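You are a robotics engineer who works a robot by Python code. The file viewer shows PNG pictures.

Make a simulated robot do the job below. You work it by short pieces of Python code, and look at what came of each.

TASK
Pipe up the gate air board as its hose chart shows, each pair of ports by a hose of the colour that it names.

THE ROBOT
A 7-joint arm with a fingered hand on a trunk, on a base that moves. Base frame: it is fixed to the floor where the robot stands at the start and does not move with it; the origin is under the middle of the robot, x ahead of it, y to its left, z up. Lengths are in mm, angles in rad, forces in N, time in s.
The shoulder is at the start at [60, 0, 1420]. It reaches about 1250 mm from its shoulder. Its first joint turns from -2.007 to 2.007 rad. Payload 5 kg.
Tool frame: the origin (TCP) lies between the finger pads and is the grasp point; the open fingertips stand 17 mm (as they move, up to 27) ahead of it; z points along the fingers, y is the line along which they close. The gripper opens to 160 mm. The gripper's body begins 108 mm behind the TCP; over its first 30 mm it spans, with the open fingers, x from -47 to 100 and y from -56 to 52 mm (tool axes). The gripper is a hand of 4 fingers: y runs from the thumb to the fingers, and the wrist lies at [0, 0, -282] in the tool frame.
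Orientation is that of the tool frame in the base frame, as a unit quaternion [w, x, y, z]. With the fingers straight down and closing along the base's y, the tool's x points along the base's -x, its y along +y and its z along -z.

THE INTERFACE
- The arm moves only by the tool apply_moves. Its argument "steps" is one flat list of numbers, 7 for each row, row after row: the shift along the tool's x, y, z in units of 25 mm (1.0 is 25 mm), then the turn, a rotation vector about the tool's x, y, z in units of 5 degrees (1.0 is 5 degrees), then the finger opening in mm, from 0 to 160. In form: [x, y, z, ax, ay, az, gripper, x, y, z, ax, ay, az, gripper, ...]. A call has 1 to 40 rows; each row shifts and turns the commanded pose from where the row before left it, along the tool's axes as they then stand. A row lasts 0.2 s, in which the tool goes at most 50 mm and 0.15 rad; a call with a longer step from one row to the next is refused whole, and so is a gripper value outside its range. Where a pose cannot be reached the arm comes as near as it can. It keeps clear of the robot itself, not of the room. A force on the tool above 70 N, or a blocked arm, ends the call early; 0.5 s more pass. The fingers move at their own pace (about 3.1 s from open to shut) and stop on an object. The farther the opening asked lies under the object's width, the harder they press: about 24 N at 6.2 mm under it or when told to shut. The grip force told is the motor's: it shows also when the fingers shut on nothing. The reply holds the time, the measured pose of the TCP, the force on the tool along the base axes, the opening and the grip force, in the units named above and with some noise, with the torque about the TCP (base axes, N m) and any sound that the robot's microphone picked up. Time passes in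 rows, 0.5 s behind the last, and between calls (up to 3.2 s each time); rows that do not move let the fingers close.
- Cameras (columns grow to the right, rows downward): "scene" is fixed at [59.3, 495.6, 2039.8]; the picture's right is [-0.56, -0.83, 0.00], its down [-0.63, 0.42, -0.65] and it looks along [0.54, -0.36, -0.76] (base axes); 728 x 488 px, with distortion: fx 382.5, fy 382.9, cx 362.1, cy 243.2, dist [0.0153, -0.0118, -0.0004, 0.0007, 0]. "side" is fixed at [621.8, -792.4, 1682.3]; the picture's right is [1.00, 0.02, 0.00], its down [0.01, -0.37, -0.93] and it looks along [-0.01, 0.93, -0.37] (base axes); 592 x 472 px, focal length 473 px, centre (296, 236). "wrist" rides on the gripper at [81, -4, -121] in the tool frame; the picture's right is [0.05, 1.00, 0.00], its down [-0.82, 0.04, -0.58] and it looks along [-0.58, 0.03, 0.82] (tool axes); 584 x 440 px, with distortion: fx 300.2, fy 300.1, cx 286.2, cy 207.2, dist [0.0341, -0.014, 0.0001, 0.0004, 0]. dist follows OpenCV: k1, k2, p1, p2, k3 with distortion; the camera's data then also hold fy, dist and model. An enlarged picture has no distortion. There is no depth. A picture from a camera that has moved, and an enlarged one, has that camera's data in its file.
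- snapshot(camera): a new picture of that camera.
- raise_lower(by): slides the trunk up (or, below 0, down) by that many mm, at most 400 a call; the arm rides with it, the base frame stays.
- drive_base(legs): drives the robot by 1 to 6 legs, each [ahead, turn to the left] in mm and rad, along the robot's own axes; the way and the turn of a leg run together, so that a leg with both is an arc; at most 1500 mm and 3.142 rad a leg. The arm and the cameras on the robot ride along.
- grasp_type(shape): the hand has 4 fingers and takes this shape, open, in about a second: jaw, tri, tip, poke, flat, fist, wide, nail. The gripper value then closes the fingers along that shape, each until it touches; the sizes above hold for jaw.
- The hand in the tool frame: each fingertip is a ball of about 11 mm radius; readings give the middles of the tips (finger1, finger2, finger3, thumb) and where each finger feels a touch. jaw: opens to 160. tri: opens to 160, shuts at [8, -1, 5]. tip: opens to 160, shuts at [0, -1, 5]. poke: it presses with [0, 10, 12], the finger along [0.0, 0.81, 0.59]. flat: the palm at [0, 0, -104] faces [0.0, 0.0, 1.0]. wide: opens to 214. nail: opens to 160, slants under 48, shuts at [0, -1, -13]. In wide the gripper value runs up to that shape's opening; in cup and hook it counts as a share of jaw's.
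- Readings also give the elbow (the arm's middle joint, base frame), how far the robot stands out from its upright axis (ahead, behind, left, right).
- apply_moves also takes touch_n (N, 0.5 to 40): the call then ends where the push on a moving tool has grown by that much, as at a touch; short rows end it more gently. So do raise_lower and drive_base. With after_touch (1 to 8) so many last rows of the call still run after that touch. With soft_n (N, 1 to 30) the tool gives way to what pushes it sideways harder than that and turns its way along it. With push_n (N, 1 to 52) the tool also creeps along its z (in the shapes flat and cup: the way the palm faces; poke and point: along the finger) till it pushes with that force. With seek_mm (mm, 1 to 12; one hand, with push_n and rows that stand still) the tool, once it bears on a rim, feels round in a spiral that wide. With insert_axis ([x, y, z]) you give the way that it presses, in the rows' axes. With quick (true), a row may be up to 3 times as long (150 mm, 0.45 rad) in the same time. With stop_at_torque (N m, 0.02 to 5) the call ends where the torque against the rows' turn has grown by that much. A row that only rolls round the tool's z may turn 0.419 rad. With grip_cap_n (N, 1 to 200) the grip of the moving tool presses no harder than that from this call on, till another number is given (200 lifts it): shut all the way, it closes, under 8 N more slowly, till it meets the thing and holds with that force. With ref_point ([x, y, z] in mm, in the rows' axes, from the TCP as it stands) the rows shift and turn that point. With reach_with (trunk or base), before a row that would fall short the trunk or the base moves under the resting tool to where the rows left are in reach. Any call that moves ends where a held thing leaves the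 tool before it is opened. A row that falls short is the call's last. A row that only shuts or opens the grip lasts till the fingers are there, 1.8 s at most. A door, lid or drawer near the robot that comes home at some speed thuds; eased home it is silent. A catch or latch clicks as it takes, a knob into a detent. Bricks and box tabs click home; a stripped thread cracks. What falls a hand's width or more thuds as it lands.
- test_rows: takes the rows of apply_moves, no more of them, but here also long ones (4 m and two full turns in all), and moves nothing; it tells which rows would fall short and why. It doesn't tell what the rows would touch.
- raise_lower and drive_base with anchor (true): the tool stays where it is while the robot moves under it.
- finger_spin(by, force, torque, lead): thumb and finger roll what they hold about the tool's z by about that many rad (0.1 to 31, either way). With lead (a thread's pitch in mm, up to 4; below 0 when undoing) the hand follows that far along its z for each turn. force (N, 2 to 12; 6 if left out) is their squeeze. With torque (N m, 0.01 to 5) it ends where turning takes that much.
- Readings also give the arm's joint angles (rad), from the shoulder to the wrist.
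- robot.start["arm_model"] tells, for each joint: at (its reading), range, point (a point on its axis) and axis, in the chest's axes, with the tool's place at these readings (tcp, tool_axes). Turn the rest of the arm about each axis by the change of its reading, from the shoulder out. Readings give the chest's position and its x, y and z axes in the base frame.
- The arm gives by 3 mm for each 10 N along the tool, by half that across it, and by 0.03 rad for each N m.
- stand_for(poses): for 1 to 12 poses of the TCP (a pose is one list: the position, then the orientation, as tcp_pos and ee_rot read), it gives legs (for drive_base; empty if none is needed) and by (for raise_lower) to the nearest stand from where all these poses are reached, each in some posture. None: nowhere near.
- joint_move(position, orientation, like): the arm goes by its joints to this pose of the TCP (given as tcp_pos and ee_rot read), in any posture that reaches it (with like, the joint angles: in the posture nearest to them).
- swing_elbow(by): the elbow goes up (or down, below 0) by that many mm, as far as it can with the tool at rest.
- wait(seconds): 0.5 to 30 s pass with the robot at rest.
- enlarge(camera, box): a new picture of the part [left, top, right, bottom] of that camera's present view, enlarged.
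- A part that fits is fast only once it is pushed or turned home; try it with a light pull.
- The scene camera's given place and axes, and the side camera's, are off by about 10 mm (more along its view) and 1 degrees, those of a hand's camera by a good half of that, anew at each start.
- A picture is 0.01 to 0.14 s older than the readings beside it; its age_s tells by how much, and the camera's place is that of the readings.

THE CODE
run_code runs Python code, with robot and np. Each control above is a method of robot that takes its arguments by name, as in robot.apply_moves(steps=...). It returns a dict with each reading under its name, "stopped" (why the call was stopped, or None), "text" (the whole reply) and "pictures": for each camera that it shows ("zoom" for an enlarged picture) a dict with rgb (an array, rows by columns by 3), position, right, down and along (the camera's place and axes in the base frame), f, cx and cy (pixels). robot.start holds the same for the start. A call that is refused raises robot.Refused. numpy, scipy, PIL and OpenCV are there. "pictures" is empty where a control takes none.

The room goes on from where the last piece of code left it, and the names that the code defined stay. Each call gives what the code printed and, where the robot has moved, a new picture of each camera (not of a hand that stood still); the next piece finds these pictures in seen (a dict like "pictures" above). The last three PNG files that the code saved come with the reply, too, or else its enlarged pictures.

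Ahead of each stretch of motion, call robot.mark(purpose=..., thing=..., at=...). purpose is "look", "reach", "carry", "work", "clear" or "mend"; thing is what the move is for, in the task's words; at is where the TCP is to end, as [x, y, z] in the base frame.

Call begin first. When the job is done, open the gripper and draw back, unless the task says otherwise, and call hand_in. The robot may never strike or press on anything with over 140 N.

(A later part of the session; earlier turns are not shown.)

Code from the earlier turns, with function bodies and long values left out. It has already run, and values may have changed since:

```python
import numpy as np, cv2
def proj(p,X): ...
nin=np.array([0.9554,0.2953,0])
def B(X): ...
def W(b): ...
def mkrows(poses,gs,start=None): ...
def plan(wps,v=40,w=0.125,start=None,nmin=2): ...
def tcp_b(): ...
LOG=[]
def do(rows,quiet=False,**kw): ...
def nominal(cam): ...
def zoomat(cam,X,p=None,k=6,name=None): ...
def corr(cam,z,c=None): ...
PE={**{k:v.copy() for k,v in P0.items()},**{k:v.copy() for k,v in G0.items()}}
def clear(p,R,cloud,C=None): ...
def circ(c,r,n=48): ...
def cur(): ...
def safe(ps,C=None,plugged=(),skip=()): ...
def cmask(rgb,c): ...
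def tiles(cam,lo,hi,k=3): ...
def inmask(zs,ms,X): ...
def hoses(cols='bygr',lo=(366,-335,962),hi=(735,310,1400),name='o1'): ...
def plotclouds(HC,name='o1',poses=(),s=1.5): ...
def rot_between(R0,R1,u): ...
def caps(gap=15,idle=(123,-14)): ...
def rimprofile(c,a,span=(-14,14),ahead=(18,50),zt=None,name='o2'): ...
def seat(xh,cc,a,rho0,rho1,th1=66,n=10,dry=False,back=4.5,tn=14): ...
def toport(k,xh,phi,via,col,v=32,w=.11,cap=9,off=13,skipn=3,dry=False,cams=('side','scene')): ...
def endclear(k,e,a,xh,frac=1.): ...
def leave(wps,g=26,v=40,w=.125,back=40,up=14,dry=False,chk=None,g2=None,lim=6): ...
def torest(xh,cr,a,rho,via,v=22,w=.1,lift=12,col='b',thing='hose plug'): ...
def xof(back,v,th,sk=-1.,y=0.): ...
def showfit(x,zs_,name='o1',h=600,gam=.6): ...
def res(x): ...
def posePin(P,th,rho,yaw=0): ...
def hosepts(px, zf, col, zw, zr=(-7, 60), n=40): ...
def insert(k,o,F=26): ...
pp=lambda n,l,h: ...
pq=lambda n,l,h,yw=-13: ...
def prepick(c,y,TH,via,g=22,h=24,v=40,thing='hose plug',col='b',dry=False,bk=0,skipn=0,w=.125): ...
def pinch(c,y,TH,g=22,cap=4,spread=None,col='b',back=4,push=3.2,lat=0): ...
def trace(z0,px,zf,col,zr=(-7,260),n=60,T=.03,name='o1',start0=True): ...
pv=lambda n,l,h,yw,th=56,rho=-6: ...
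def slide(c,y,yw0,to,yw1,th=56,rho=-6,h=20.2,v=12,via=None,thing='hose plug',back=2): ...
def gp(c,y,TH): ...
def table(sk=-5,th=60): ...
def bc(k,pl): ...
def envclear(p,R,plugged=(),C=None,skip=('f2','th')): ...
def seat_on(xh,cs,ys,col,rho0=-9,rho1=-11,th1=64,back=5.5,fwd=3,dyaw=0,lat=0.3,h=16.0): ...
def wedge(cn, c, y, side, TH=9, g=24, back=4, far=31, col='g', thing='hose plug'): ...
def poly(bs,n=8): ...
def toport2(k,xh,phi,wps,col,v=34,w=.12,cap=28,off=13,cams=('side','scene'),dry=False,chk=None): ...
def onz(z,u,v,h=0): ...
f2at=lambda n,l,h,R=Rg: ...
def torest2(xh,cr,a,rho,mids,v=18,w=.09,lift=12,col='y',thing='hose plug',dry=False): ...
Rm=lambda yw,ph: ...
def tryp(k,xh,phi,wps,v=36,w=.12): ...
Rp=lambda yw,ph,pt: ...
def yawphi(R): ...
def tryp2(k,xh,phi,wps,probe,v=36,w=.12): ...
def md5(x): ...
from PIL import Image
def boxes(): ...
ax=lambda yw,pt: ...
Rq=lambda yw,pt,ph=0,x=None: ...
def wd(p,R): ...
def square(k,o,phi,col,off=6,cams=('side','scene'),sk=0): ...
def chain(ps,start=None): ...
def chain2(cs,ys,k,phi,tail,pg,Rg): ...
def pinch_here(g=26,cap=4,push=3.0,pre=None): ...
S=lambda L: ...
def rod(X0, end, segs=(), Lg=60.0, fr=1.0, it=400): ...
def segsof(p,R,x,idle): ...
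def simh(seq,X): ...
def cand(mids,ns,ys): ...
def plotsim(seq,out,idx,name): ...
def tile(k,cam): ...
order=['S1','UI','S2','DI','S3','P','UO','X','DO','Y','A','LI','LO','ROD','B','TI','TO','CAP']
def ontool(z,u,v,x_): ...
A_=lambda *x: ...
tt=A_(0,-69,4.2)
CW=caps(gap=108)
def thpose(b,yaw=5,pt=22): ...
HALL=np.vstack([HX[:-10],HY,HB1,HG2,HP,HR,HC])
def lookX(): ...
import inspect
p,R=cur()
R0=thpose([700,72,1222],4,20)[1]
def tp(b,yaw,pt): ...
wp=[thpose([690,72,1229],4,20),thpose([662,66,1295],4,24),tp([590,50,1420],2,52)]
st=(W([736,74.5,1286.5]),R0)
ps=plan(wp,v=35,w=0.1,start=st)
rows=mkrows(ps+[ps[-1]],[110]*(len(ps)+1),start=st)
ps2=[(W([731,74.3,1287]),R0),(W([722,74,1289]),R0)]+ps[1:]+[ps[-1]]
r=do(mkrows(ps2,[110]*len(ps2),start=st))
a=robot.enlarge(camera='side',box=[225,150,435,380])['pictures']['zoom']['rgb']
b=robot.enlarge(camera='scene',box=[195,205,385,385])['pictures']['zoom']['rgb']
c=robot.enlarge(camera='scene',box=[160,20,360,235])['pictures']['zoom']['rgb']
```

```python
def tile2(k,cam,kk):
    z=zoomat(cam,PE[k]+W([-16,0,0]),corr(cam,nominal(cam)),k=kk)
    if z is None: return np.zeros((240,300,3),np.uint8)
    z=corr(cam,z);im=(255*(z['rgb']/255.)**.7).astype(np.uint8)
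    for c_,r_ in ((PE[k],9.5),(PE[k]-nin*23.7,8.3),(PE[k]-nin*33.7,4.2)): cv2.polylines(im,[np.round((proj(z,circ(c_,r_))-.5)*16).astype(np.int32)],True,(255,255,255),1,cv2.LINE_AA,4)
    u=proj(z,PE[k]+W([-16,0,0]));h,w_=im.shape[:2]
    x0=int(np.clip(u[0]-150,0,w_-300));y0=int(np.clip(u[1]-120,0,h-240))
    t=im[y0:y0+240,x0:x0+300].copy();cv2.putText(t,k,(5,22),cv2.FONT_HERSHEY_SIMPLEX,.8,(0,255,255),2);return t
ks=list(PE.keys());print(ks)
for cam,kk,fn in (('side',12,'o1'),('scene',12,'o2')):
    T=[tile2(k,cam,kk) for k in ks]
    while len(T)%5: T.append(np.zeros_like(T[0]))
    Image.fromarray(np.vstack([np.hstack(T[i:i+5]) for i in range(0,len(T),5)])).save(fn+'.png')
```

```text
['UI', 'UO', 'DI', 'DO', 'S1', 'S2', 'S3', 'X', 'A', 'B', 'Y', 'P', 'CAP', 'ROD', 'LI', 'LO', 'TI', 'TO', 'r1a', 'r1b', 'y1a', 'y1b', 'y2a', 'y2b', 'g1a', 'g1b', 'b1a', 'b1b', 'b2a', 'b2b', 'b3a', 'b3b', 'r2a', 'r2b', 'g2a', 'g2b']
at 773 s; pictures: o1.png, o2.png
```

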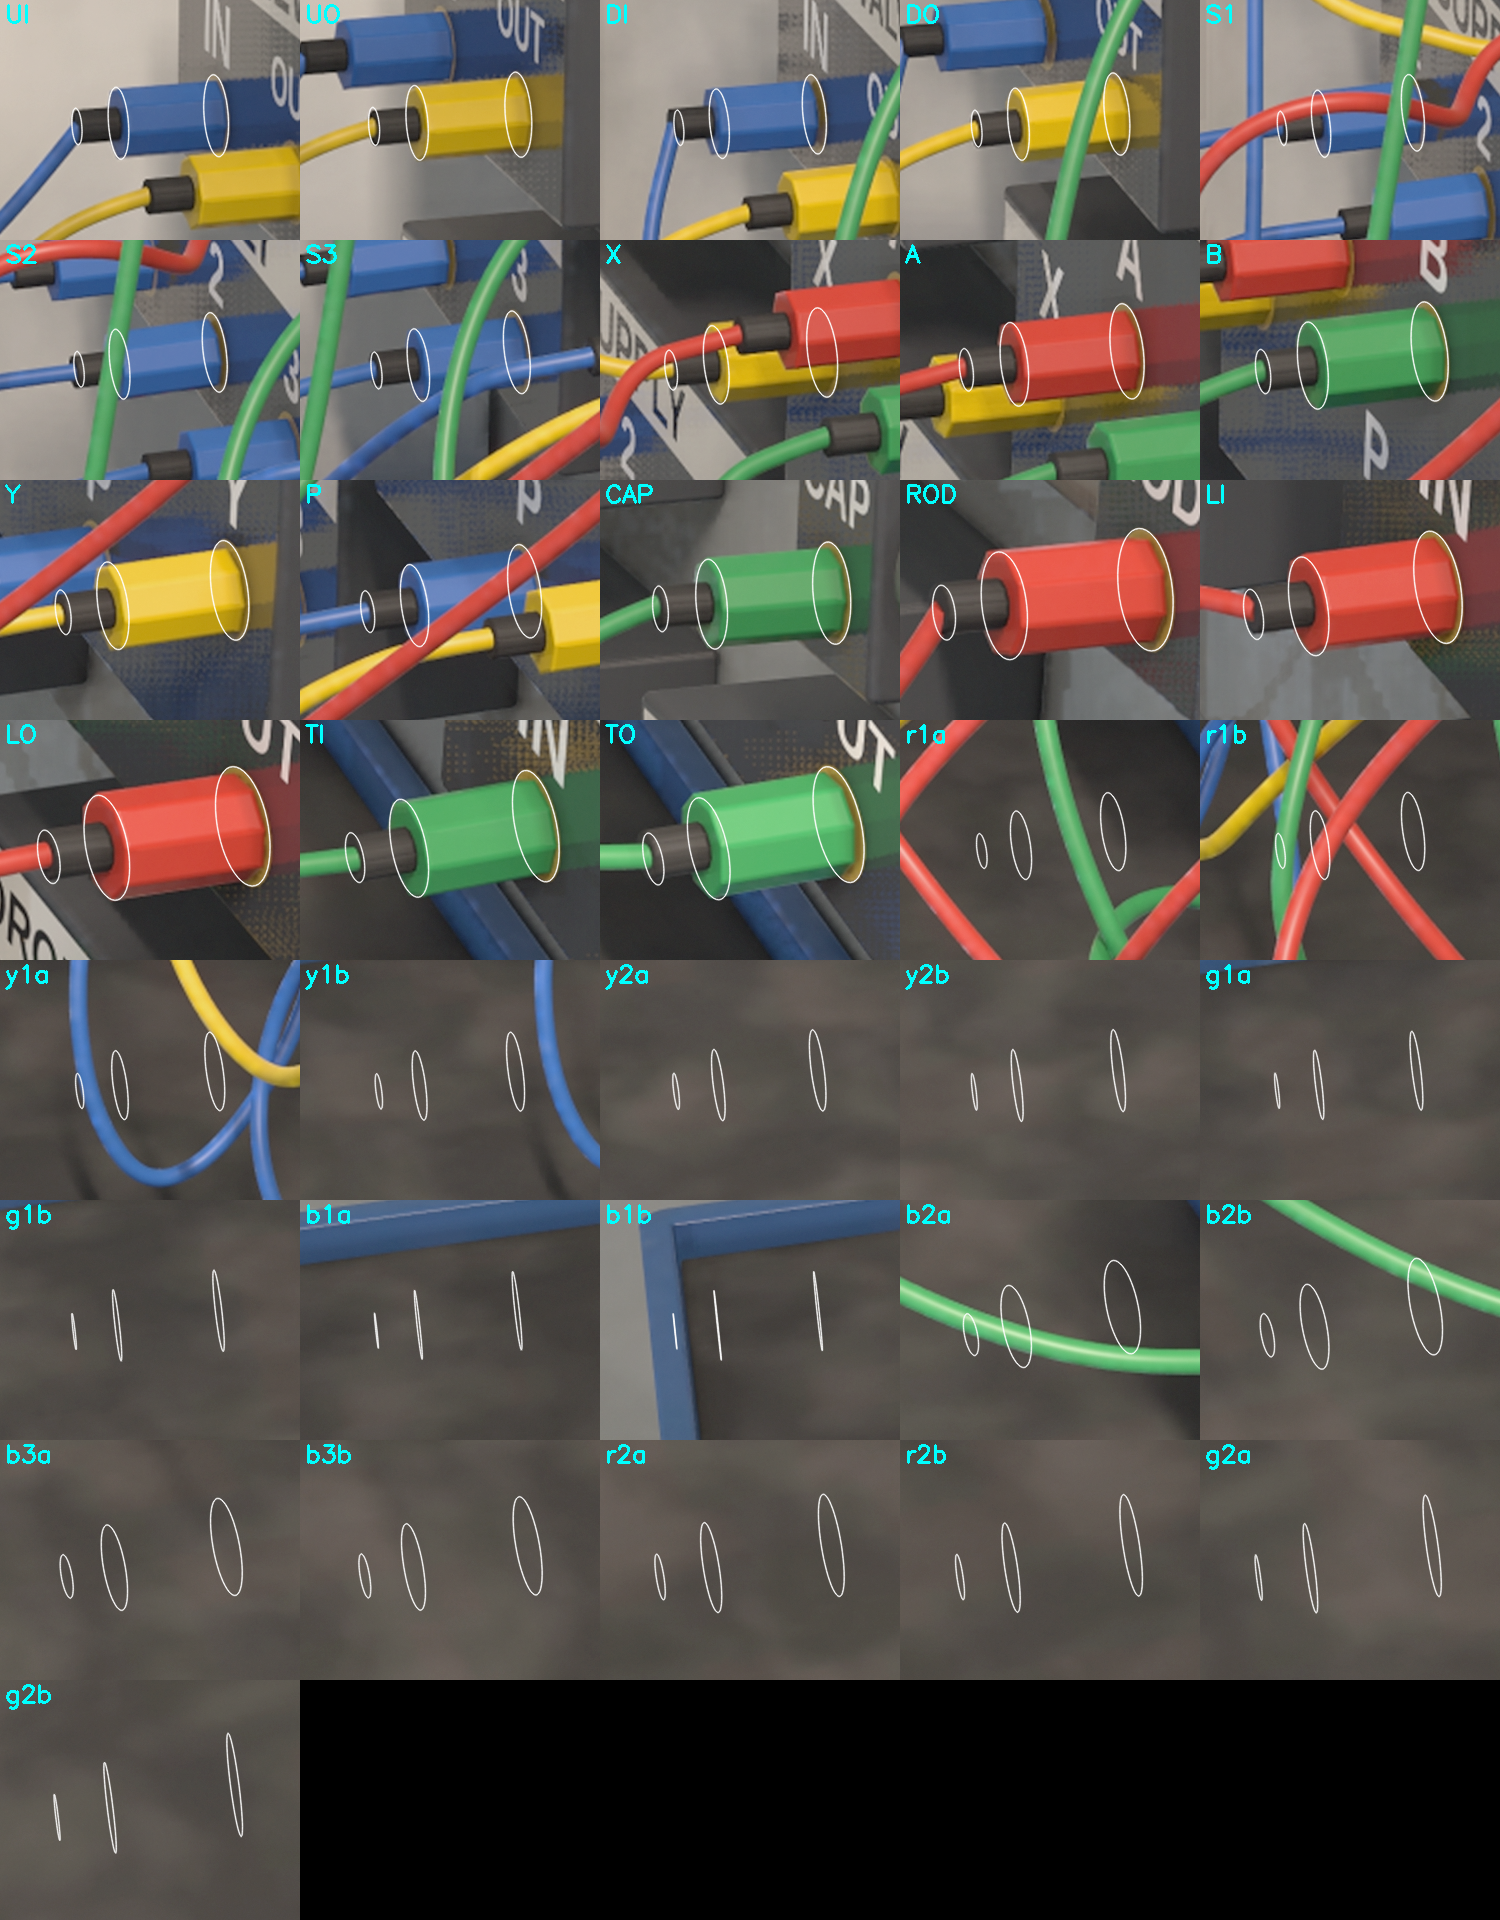

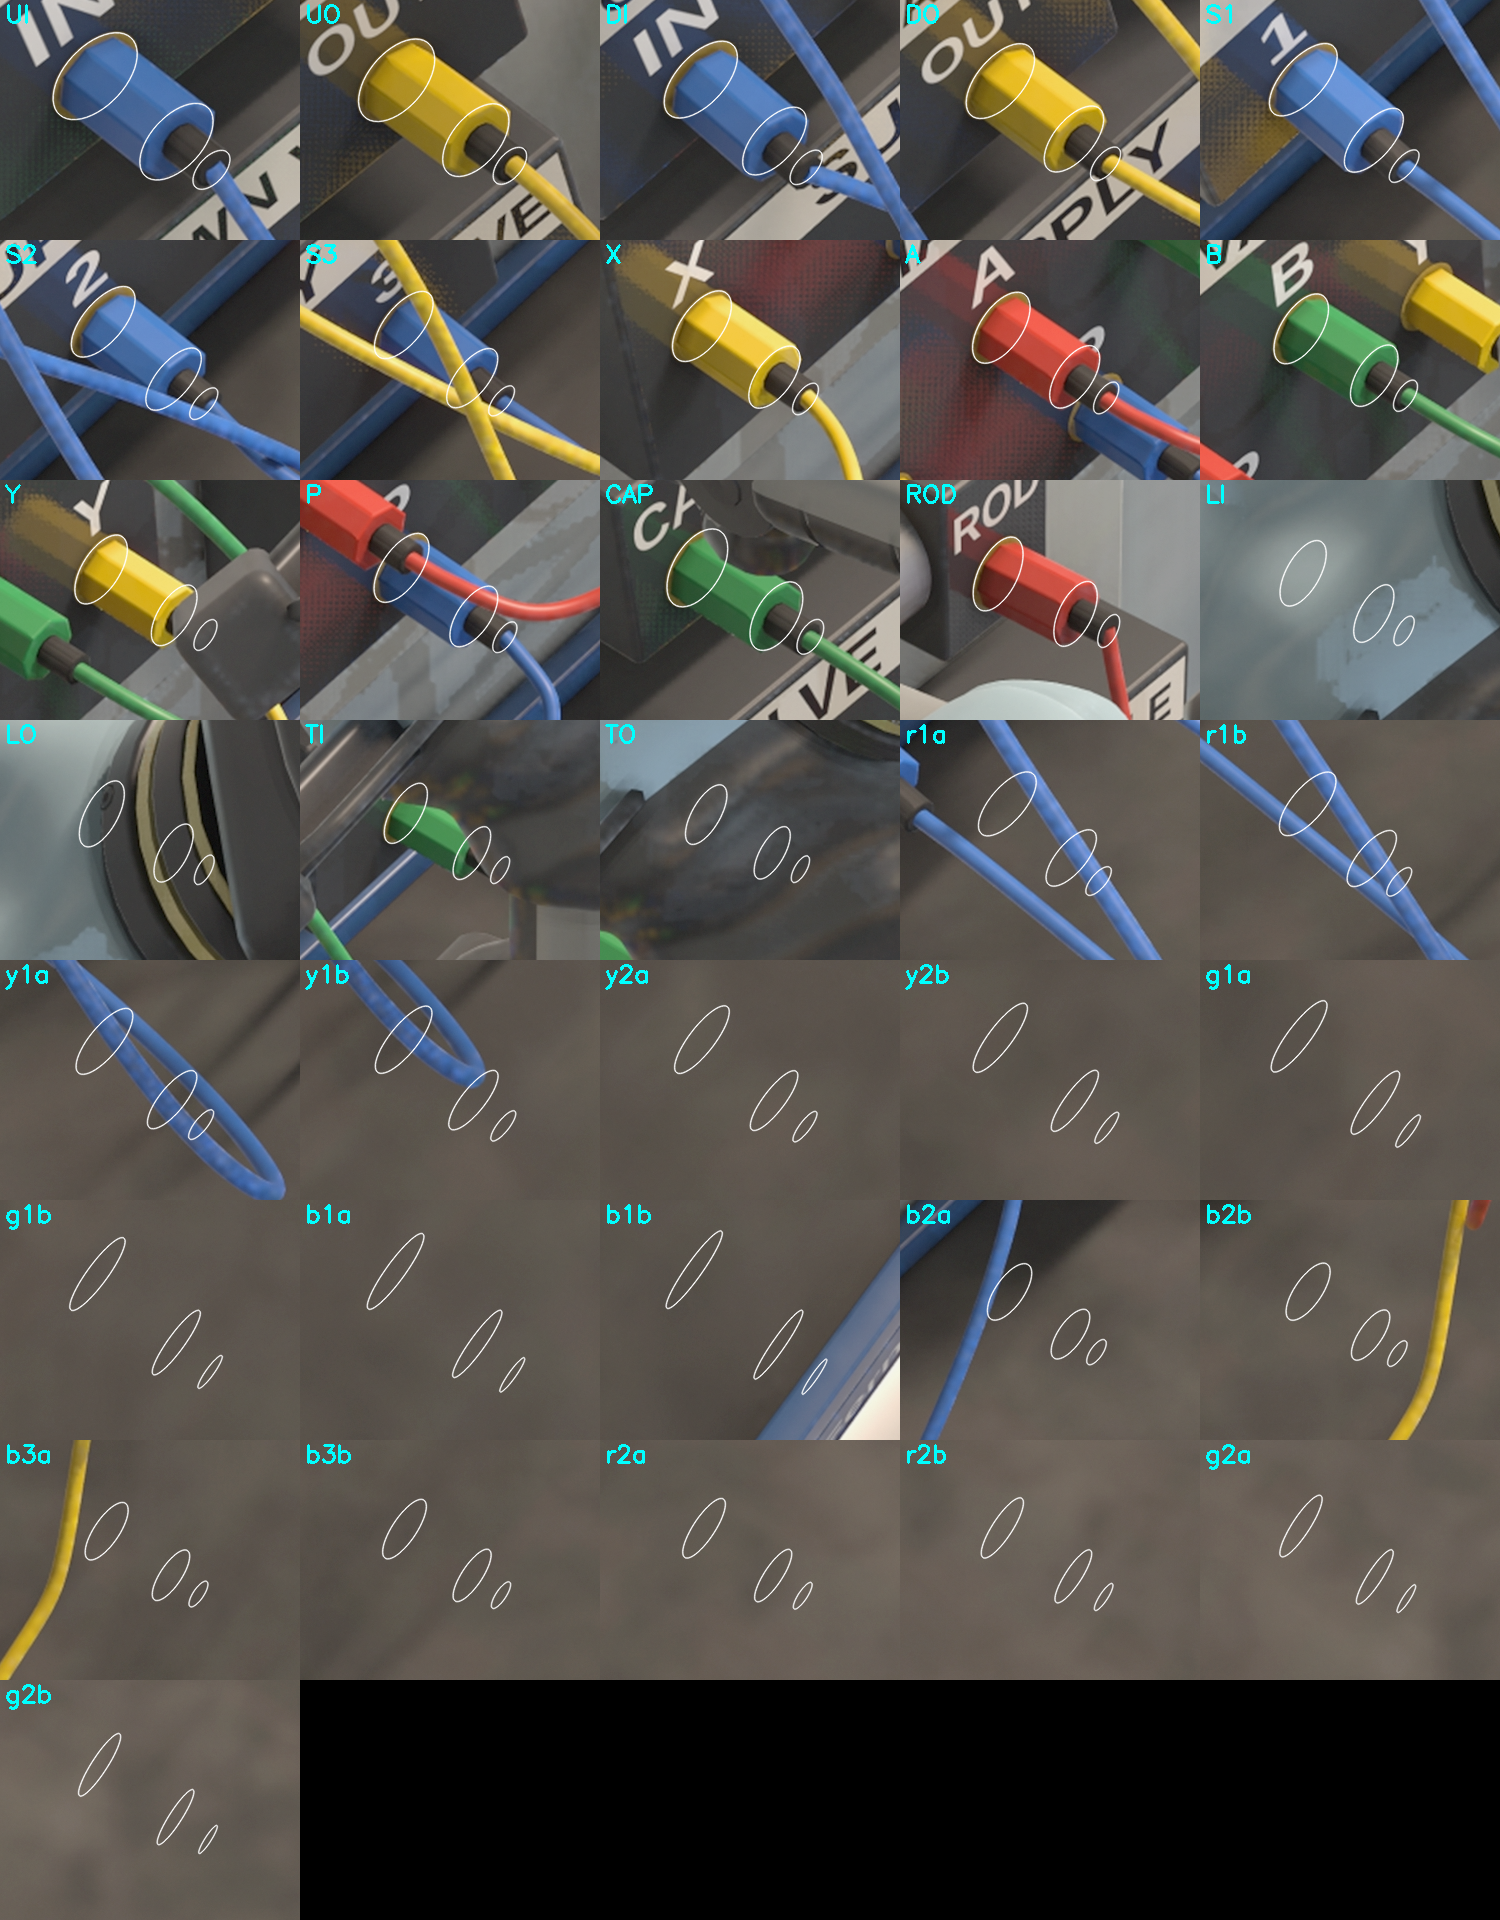

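```python
def big(k,cam,kk,ov=False):
    z=zoomat(cam,PE[k]+W([-14,0,0]),corr(cam,nominal(cam)),k=kk)
    z=corr(cam,z);im=(255*(z['rgb']/255.)**.6).astype(np.uint8)
    u=proj(z,PE[k]+W([-14,0,0]));s=np.linalg.norm(proj(z,PE[k])-proj(z,PE[k]+W([0,0,10])))/10
    s=max(s,np.linalg.norm(proj(z,PE[k])-proj(z,PE[k]+W([10,0,0])))/10)
    m=10/s
    M=np.array([[m,0,250-m*(u[0]-.5)],[0,m,190-m*(u[1]-.5)]])
    t=cv2.warpAffine(im,M,(500,380),flags=cv2.INTER_CUBIC)
    if ov:
        for c_,r_ in ((PE[k],9.5),(PE[k]-nin*23.7,8.3),(PE[k]-nin*33.7,4.2)):
            q=(proj(z,circ(c_,r_))-.5)@M[:,:2].T+M[:,2]
            for a_ in q[::2]: cv2.circle(t,(int(round(a_[0])),int(round(a_[1]))),1,(255,255,255),-1)
    cv2.putText(t,k,(5,22),cv2.FONT_HERSHEY_SIMPLEX,.8,(0,255,255),2);return t
for cam,fn in (('side','o1'),('scene','o2')):
    T=[big(k,cam,14,True) for k in ('UI','DI','S2','S1','DO','S3')]
    Image.fromarray(np.vstack([np.hstack(T[:3]),np.hstack(T[3:])])).save(fn+'.png')
print({k:B(PE[k]).round(1) for k in ('UI','UO','DI','DO','S1','S2','S3')})
```

```text
{'UI': array([ 740.2,  251.5, 1324.8]), 'UO': array([ 740.2,  195.5, 1324.7]), 'DI': array([ 740.2,  251.7, 1214.8]), 'DO': array([ 740.2,  195.7, 1214.7]), 'S1': array([ 740.2,  254. , 1104.7]), 'S2': array([ 740.2,  199. , 1104.7]), 'S3': array([ 740.1,  144.3, 1104.4])}
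at 773 s; pictures: o1.png, o2.png
```

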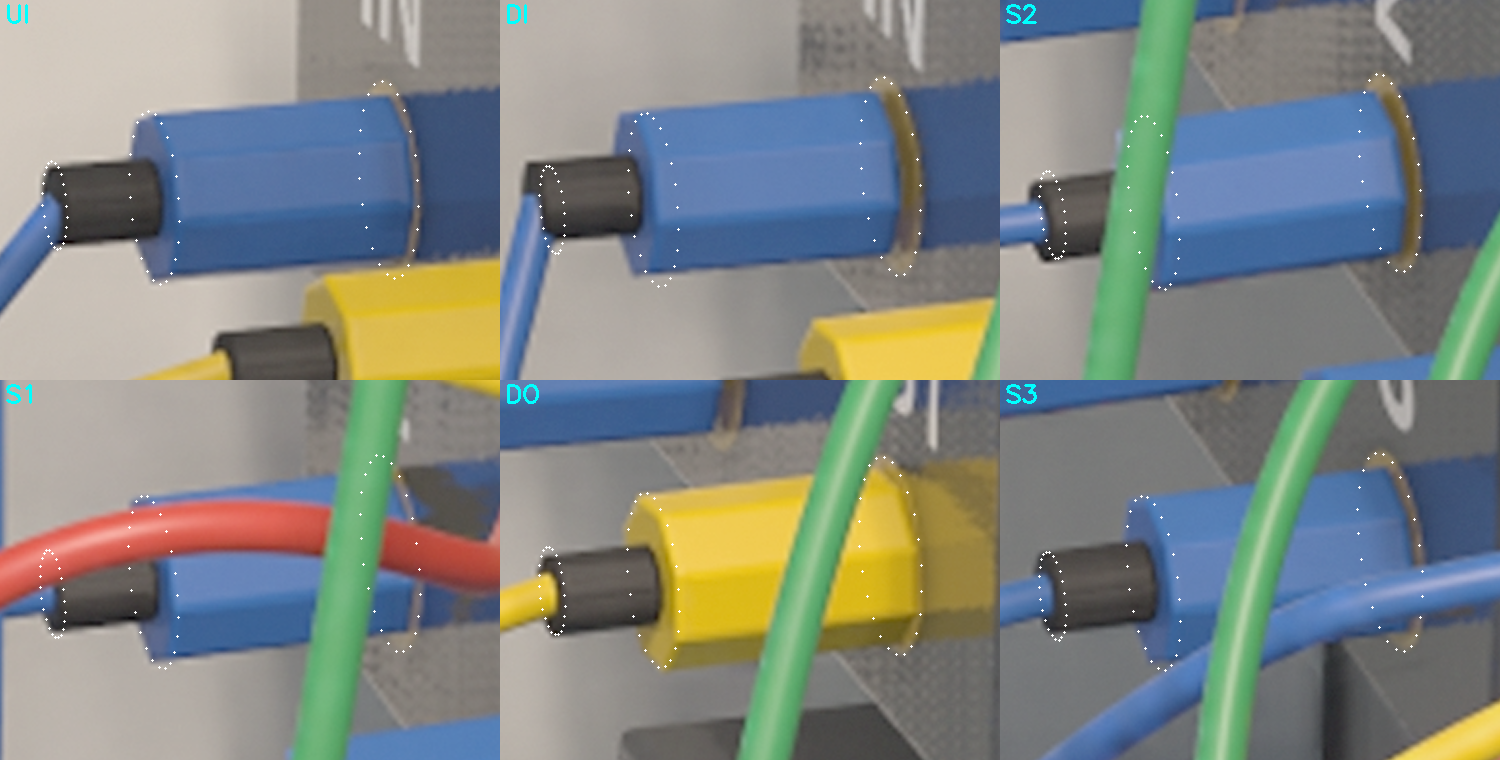

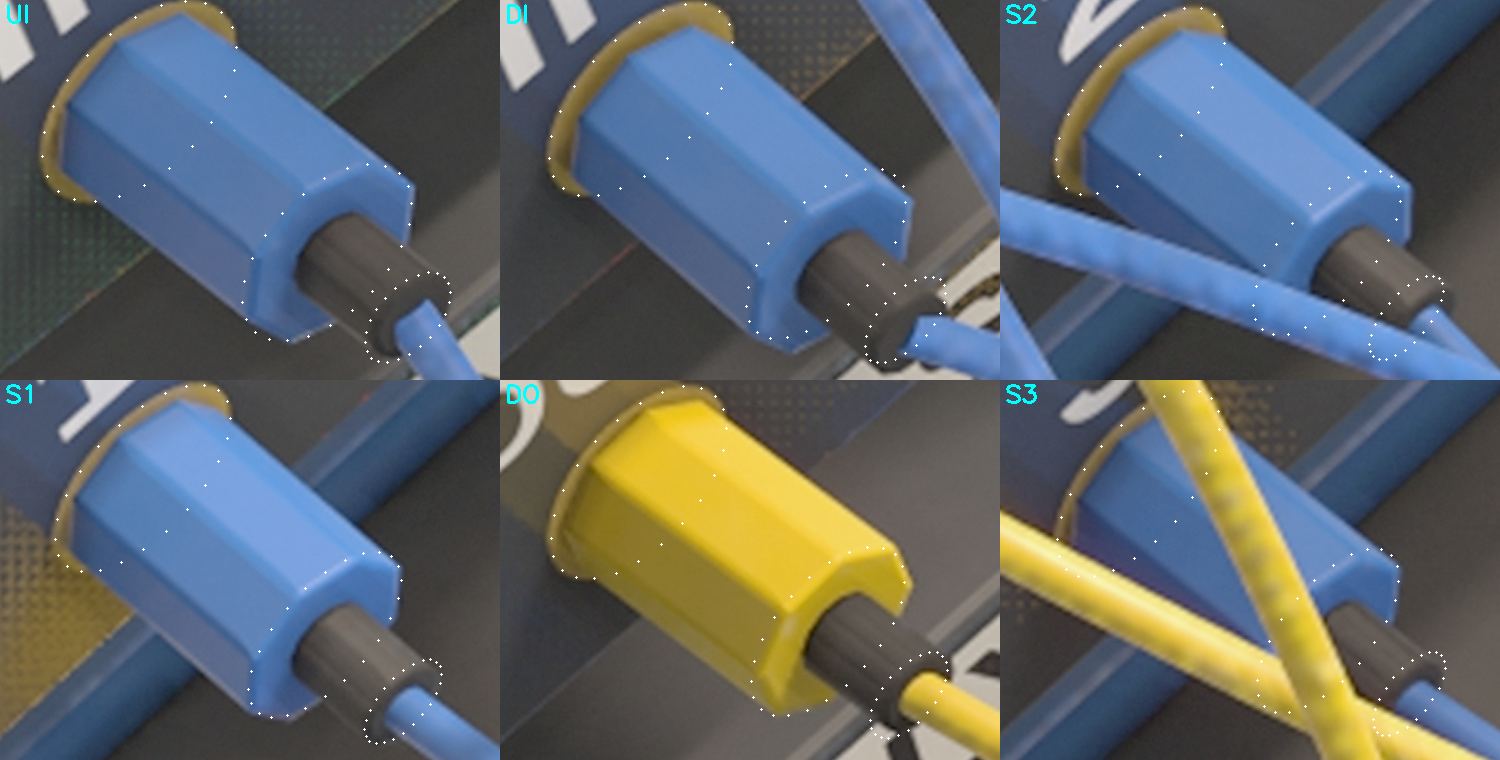

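```python
ks=['UO','X','A','B','Y','P','CAP','ROD','LI','LO','TI','TO']
T=[big(k,'side',14,True) for k in ks]
Image.fromarray(np.vstack([np.hstack(T[i:i+3]) for i in (0,3)])).save('o1.png')
Image.fromarray(np.vstack([np.hstack(T[i:i+3]) for i in (6,9)])).save('o2.png')
for i in list(range(54,62))+list(range(72,84)):
    r_=LOG[i];print(i,r_['time'],B(r_['tcp_pos']).round(1),B(r_['ft_force']).round(1),r_['width'],[l for l in r_['text'].split('\n') if 'heard' in l])
```

```text
54 142.1 [577.3 -77.2 996.9] [-0.1  0.3 -0.9] 7.5 []
55 144.8 [576.7 -82.2 987. ] [ 1.1 -0.2  9. ] 10.8 []
56 149.8 [ 694.4  199.1 1107.3] [ 0.3  0.2 -0.2] 9.4 []
57 152.8 [ 714.1  195.8 1107.1] [-1.7 -0.6 -0.3] 9.4 []
58 154.3 [ 719.9  197.2 1106.9] [-14.   -0.5   0. ] 10.2 ['heard: snap']
59 158.5 [ 556.5  131.  1027.3] [-0.5  0.4  0.1] 32.8 []
60 163.0 [ 498.7  132.5 1007.9] [1.5 0.1 0.3] 0.0 []
61 167.1 [ 682.4   36.9 1003.8] [-0.  -0.8 -0.4] 24.8 []
72 193.1 [547.  318.4 996.1] [ 0.2  0.2 -0.9] 8.1 []
73 194.6 [556.5 323.6 990. ] [ 0.5 -0.8  9.4] 10.1 []
74 197.1 [557.4 322.3 980.5] [ 0.3 -0.1  1.4] 8.6 []
75 200.0 [ 693.1  253.2 1214.3] [ 1.   0.1 -0.1] 8.9 []
76 203.4 [ 710.9  253.3 1219.4] [-0.8  0.8 -0.3] 9.0 []
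77 204.8 [ 713.8  253.8 1219.3] [-17.4   0.8  -3.3] 9.1 []
78 206.3 [ 718.7  255.2 1218.5] [-26.6   1.7  -4.1] 9.8 ['heard: snap']
79 210.7 [ 399.1  257.2 1009. ] [-0.6  0.2 -0.4] 30.4 []
80 212.9 [398.4 258.2 986. ] [-2.8 -0.7  6.5] 29.5 []
81 215.3 [418.9 257.8 983.2] [-4.2 -0.5  8.9] 30.1 []
82 217.2 [404.8 261.9 981.7] [-0.7  0.2 -0.5] 25.4 []
83 218.2 [409.4 260.3 980.2] [ 1.3  0.  -1.2] 22.5 []
at 773 s; pictures: o1.png, o2.png
```

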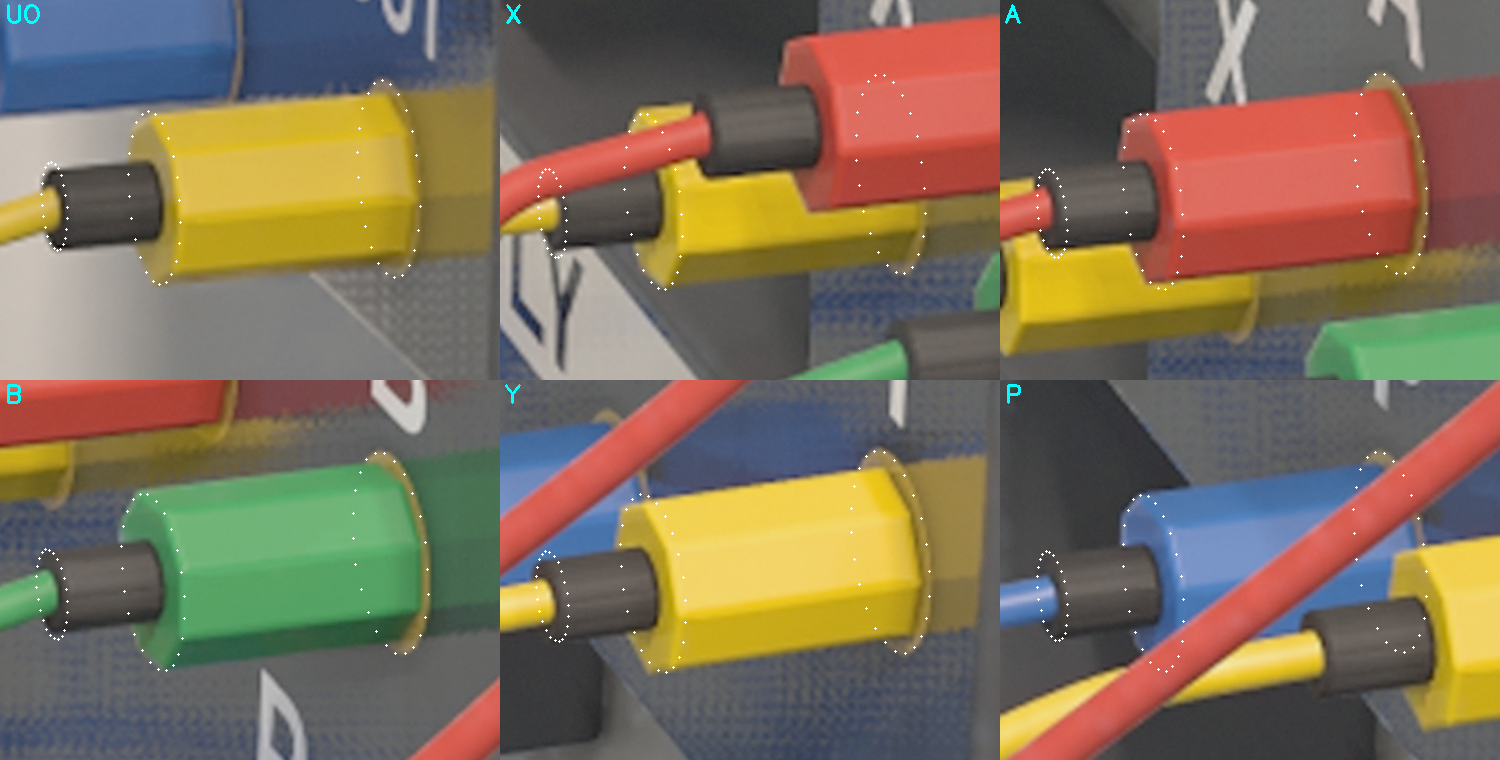

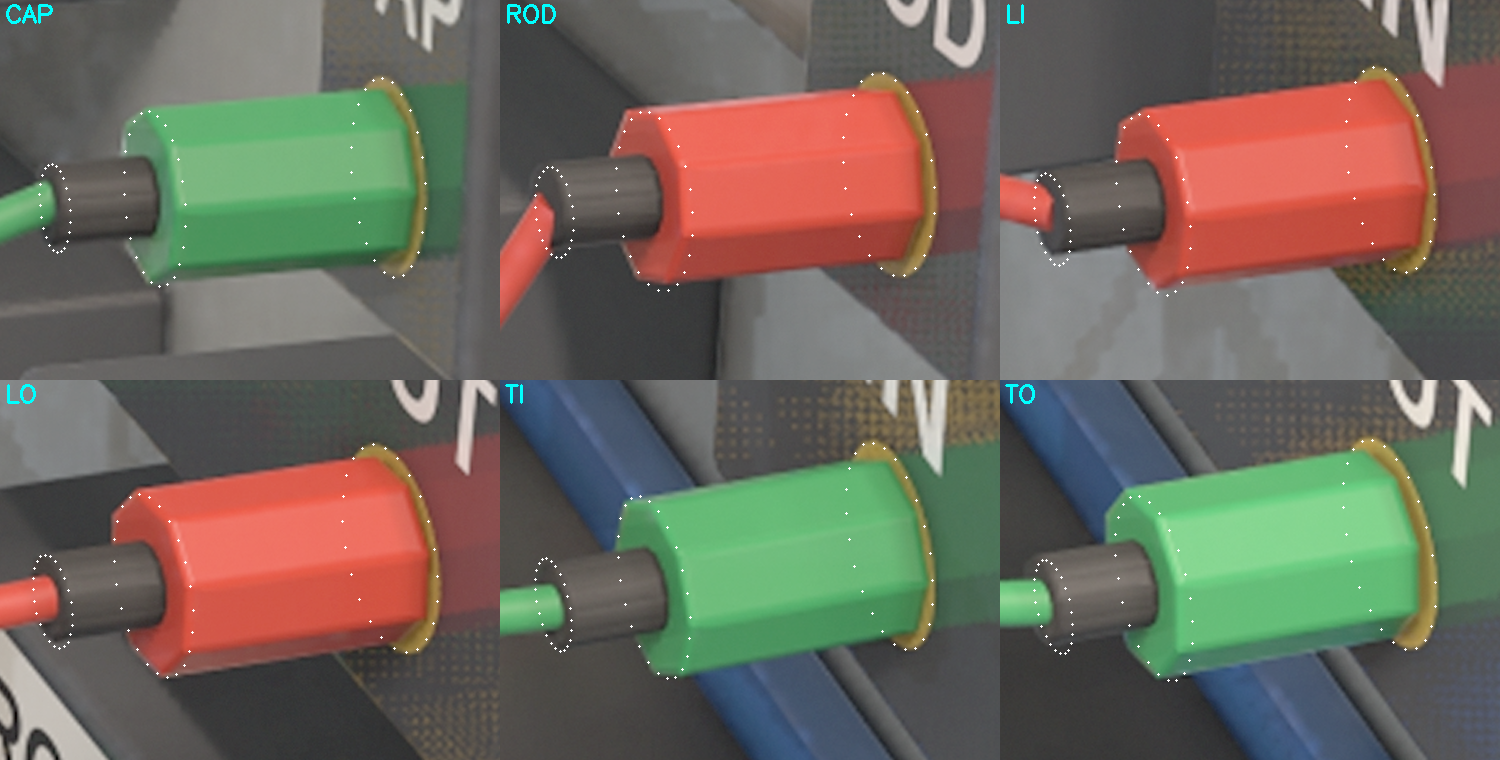

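```python
print(list(LOG[79]['pictures'].keys()))
idx=[i for i in range(79,len(LOG)) if 'side' in LOG[i]['pictures']]
print(len(idx))
ref=LOG[-1]['pictures']['side'];refc=corr('side',ref)
def patch(i,k,cam='side'):
    im=LOG[i]['pictures'][cam]['rgb'].astype(np.float32);return im
def track(k,cam='side',off=-26,hw=(6,3)):
    rc=corr(cam,LOG[-1]['pictures'][cam]);u=proj(rc,PE[k]+W([off,0,0]))-.5
    ax=proj(rc,PE[k]+W([off-1,0,0]))-.5-u
    gx,gy=np.meshgrid(np.arange(-hw[0],hw[0]+1),np.arange(-hw[1],hw[1]+1))
    def s(im,d): 
        return cv2.remap(cv2.GaussianBlur(im,(0,0),.8),(gx+u[0]+d*ax[0]).astype(np.float32),(gy+u[1]+d*ax[1]).astype(np.float32),cv2.INTER_CUBIC)
    def nm(a): a=a-a.mean();return a/np.linalg.norm(a)
    t=nm(s(patch(-1,k,cam),0));out=[]
    for i in idx:
        im=patch(i,k,cam);ds=np.arange(-4,4.01,.1);c=[(nm(s(im,d))*t).sum() for d in ds];j=int(np.argmax(c))
        out.append((i,round(float(ds[j]),1),round(float(c[j]),3)))
    return out
for k in ('DI',):
    o=track(k);print(k,[(a,b) for a,b,c in o if c>.97])
```

```text
[]
0
Traceback (most recent call last):
  File "code386", line 5, in <module>
    ref=LOG[-1]['pictures']['side'];refc=corr('side',ref)
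        ~~~~~~~~~~~~~~~~~~~^^^^^^^^
KeyError: 'side'
at 773 s; pictures: none, as the robot has not moved
```

```python
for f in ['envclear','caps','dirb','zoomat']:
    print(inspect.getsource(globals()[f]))
print({k:[(np.round(a,0).tolist(),np.round(b,0).tolist(),c) for a,b,c in v] for k,v in CW.items()})
print(HALL.shape, order, tt)
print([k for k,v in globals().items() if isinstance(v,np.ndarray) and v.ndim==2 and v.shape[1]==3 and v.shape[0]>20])
ims=[]
for cam,box,fn in (('side',[225,170,365,345],'o1'),('scene',[205,245,365,385],'o2')):
    z=corr(cam,robot.enlarge(camera=cam,box=box)['pictures']['zoom']);im=(255*(z['rgb']/255.)**.7).astype(np.uint8)
    im=cv2.resize(im,None,fx=2,fy=2,interpolation=cv2.INTER_CUBIC)
    for u in proj(z,HALL): cv2.circle(im,(int(u[0]*2),int(u[1]*2)),1,(255,255,255),-1)
    Image.fromarray(im).save(fn+'.png')
```

```text
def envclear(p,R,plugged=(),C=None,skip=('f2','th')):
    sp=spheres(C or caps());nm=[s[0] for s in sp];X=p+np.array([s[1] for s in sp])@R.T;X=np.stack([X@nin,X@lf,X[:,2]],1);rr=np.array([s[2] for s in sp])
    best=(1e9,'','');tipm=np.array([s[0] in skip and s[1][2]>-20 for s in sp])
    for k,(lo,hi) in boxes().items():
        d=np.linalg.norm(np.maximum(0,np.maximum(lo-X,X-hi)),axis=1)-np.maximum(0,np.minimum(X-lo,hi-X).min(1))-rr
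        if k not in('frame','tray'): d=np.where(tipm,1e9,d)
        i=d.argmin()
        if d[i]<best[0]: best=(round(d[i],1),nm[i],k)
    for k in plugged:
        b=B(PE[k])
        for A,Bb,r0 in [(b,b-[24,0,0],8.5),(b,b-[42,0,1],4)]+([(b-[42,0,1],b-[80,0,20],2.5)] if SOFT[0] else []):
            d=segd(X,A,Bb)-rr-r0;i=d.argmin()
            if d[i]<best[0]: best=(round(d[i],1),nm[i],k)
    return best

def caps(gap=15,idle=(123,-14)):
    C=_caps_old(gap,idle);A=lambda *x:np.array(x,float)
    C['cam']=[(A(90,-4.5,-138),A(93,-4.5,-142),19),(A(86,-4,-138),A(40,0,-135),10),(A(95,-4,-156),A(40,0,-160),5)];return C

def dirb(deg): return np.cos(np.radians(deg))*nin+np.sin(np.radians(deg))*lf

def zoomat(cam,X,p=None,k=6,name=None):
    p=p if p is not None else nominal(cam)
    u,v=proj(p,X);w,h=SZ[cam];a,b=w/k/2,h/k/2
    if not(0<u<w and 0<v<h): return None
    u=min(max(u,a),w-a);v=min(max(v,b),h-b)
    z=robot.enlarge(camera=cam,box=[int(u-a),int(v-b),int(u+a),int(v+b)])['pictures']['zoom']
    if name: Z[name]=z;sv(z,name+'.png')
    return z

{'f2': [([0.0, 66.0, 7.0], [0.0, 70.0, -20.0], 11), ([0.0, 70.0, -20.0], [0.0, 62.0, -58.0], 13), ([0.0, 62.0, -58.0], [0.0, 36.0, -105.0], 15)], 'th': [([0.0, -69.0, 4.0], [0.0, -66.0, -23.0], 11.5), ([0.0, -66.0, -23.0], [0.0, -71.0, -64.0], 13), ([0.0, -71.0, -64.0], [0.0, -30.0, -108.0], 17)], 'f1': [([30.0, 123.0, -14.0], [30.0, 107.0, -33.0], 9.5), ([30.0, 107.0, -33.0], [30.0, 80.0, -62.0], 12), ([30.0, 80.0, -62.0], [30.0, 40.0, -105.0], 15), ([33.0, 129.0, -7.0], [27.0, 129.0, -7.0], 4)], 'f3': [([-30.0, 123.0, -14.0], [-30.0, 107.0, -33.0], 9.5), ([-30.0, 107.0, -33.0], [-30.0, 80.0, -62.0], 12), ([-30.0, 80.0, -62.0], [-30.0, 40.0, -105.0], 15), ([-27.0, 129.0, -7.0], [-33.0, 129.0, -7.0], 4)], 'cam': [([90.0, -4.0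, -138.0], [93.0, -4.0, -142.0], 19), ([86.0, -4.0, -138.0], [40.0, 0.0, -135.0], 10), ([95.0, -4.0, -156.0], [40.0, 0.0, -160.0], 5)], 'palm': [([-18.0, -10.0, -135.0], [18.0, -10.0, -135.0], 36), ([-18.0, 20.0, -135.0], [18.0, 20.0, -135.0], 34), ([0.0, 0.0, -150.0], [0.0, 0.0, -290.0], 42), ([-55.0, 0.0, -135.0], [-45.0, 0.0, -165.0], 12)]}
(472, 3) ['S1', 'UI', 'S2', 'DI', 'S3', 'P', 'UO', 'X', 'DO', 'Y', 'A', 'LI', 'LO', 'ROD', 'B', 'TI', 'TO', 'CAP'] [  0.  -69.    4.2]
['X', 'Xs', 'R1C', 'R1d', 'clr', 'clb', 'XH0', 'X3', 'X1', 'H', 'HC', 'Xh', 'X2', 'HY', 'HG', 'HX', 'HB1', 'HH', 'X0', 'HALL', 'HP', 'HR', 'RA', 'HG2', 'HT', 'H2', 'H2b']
at 773 s; pictures: o1.png, o2.png
```

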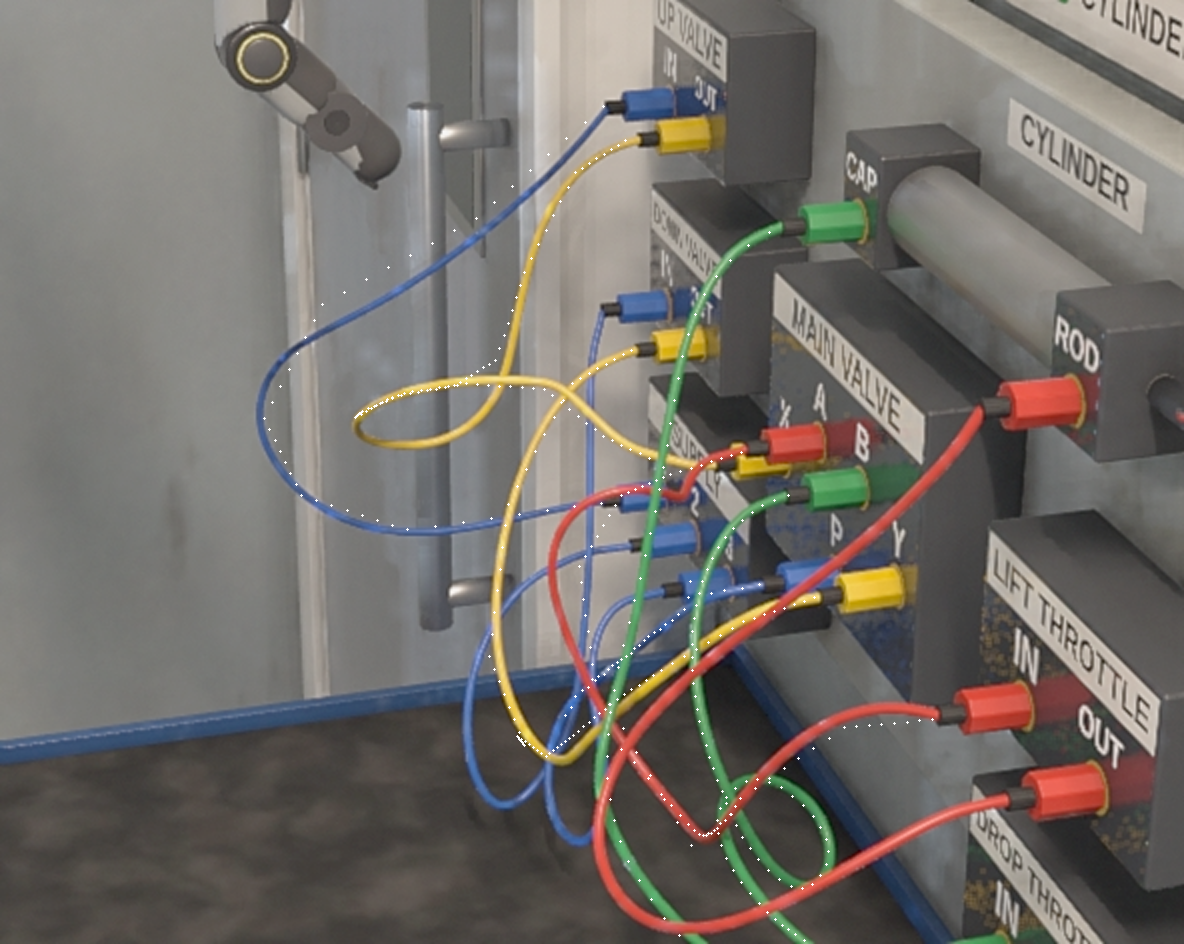

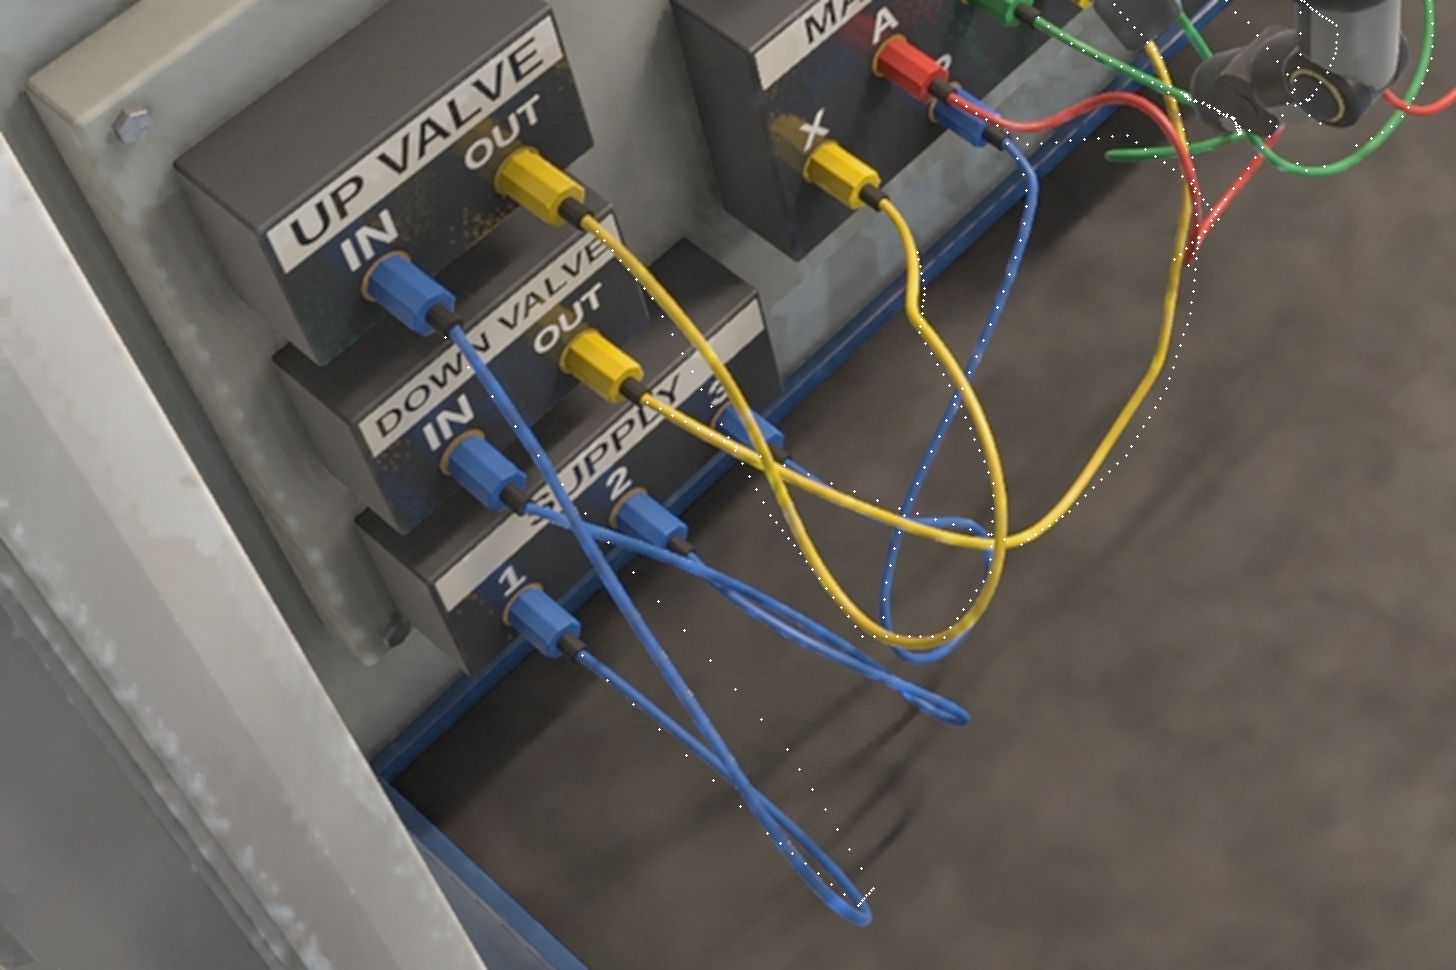

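```python
print({k:(np.round(v[0]).tolist(),np.round(v[1]).tolist()) for k,v in boxes().items()})
zs=corr('side',robot.enlarge(camera='side',box=[225,170,365,345])['pictures']['zoom'])
zc=corr('scene',robot.enlarge(camera='scene',box=[205,245,365,385])['pictures']['zoom'])
from scipy.optimize import least_squares
from scipy.interpolate import CubicSpline
def dens(P,n=400):
    P=np.array(P,float);s=np.r_[0,np.cumsum(np.linalg.norm(np.diff(P,axis=0),axis=1))];return CubicSpline(s,P)(np.linspace(0,s[-1],n))
from scipy.spatial import cKDTree
def fit3(ps,pc,init,ends):
    A=dens(np.array(ps)/2);Cc=dens(np.array(pc)/2);ta,tc=cKDTree(A),cKDTree(Cc)
    def mk(x): return np.array([W(b) for b in dens(np.vstack([ends[0],x.reshape(-1,3),ends[1]]),120)])
    def res(x):
        X=mk(x);ua,uc=proj(zs,X),proj(zc,X)
        Q=np.vstack([ends[0],x.reshape(-1,3),ends[1]]);d=np.linalg.norm(np.diff(Q,axis=0),axis=1)
        return np.r_[ta.query(ua)[0],tc.query(uc)[0],cKDTree(dens(ua,600)).query(A[::8])[0],cKDTree(dens(uc,600)).query(Cc[::8])[0],.05*np.diff(d),.03*np.diff(Q,2,axis=0).ravel()]
    s=least_squares(res,np.array(init,float).ravel(),diff_step=1e-3);print('rms',np.sqrt((s.fun**2).mean()).round(2));return mk(s.x)
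def tri(a,b):
    def f(x): return np.r_[proj(zs,W(x))-np.array(a)/2,proj(zc,W(x))-np.array(b)/2]
    s=least_squares(f,[650,220,1200]);return s.x.round(0),np.abs(s.fun).max().round(1)
psA=[(608,107),(570,157),(520,203),(440,263),(360,310),(295,345),(266,385),(262,430),(285,478),(335,515),(410,532),(500,523),(604,504)]
pcA=[(454,328),(500,398),(555,487),(610,580),(680,695),(745,785),(810,845),(855,895),(866,917),(840,910),(800,870),(750,800),(700,750),(640,700),(580,655)]
HA=fit3(psA,pcA,[[660,257,1280],[600,262,1245],[540,265,1215],[490,265,1190],[470,262,1140],[495,258,1100],[560,256,1085],[630,255,1095]],([706,251.5,1324],[706,254,1104.5]))
psB=[(603,312),(595,360),(590,440),(588,550),(582,660),(565,730),(540,782),(503,805),(475,775),(467,720),(480,660),(515,600),(570,560),(632,545)]
pcB=[(525,508),(575,527),(640,547),(700,572),(760,615),(830,660),(900,695),(950,720),(966,717),(945,700),(880,670),(800,625),(740,590),(690,552)]
HB2=fit3(psB,pcB,[[695,243,1170],[688,232,1110],[680,222,1050],[660,212,1000],[625,200,975],[595,195,1010],[600,195,1060],[650,197,1098]],([705,251.7,1214.5],[705.5,199,1104.5]))
print(np.array([B(x) for x in HA[::8]]).round(0).tolist());print(np.array([B(x) for x in HB2[::8]]).round(0).tolist())
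for z,fn in ((zs,'o1'),(zc,'o2')):
    im=cv2.resize((255*(z['rgb']/255.)**.7).astype(np.uint8),None,fx=1.5,fy=1.5,interpolation=cv2.INTER_CUBIC)
    for u in proj(z,np.vstack([HA,HB2])): cv2.circle(im,(int(u[0]*1.5),int(u[1]*1.5)),1,(255,255,255),-1)
    Image.fromarray(im).save(fn+'.png')
```

```text
{'up': ([739.0, 165.0, 1308.0], [900, 283, 1383]), 'down': ([739.0, 165.0, 1199.0], [900, 283, 1274]), 'sup': ([739.0, 115.0, 1089.0], [900, 283, 1164]), 'main': ([739.0, -85.0, 1159.0], [900, 93, 1293]), 'lift': ([739.0, -284.0, 1197.0], [900, -146, 1272]), 'drop': ([739.0, -284.0, 1088.0], [900, -146, 1163]), 'cap': ([739.0, -25.0, 1327.0], [900, 14, 1383]), 'rod': ([739.0, -225.0, 1327.0], [900, -187, 1383]), 'tube': ([748.0, -270.0, 1335.0], [900, 0, 1378]), 'plate': ([794.0, -325.0, 1030.0], [1200, 305, 1430]), 'wall': ([812, -900, 0], [1200, 900, 3000]), 'frame': ([695, 347, 0], [1200, 900, 3000]), 'tray': ([354.0, -354.0, 0.0], [900.0, 321.0, 960.0]), 'pipe': ([680, -600, 900], [900, -440, 3000]), 'rimL': ([354, 313, 900], [808.0, 321.0, 970.0]), 'rimB': ([799, -345, 900], [808.0, 321.0, 970.0]), 'rimF': ([354, -345, 900], [362.0, 321.0, 970.0]), 'rimR': ([354.0, -354.0, 900.0], [808.0, -346.0, 970.0]), 'handle': ([318, -330, 905], [354.0, 300.0, 930.0])}
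rms 1.39
rms 1.39
[[706.0, 251.0, 1324.0], [686.0, 253.0, 1300.0], [665.0, 257.0, 1278.0], [641.0, 262.0, 1258.0], [616.0, 267.0, 1240.0], [590.0, 273.0, 1225.0], [563.0, 278.0, 1211.0], [536.0, 275.0, 1193.0], [527.0, 269.0, 1166.0], [537.0, 268.0, 1135.0], [558.0, 262.0, 1114.0], [586.0, 253.0, 1104.0], [617.0, 250.0, 1101.0], [648.0, 251.0, 1100.0], [680.0, 253.0, 1102.0]]
[[705.0, 252.0, 1214.0], [696.0, 238.0, 1188.0], [690.0, 223.0, 1162.0], [686.0, 210.0, 1135.0], [683.0, 200.0, 1106.0], [679.0, 191.0, 1077.0], [674.0, 182.0, 1049.0], [665.0, 171.0, 1023.0], [646.0, 159.0, 998.0], [621.0, 151.0, 993.0], [607.0, 157.0, 1021.0], [612.0, 169.0, 1050.0], [628.0, 182.0, 1074.0], [650.0, 192.0, 1093.0], [678.0, 198.0, 1104.0]]
at 773 s; pictures: o1.png, o2.png
```

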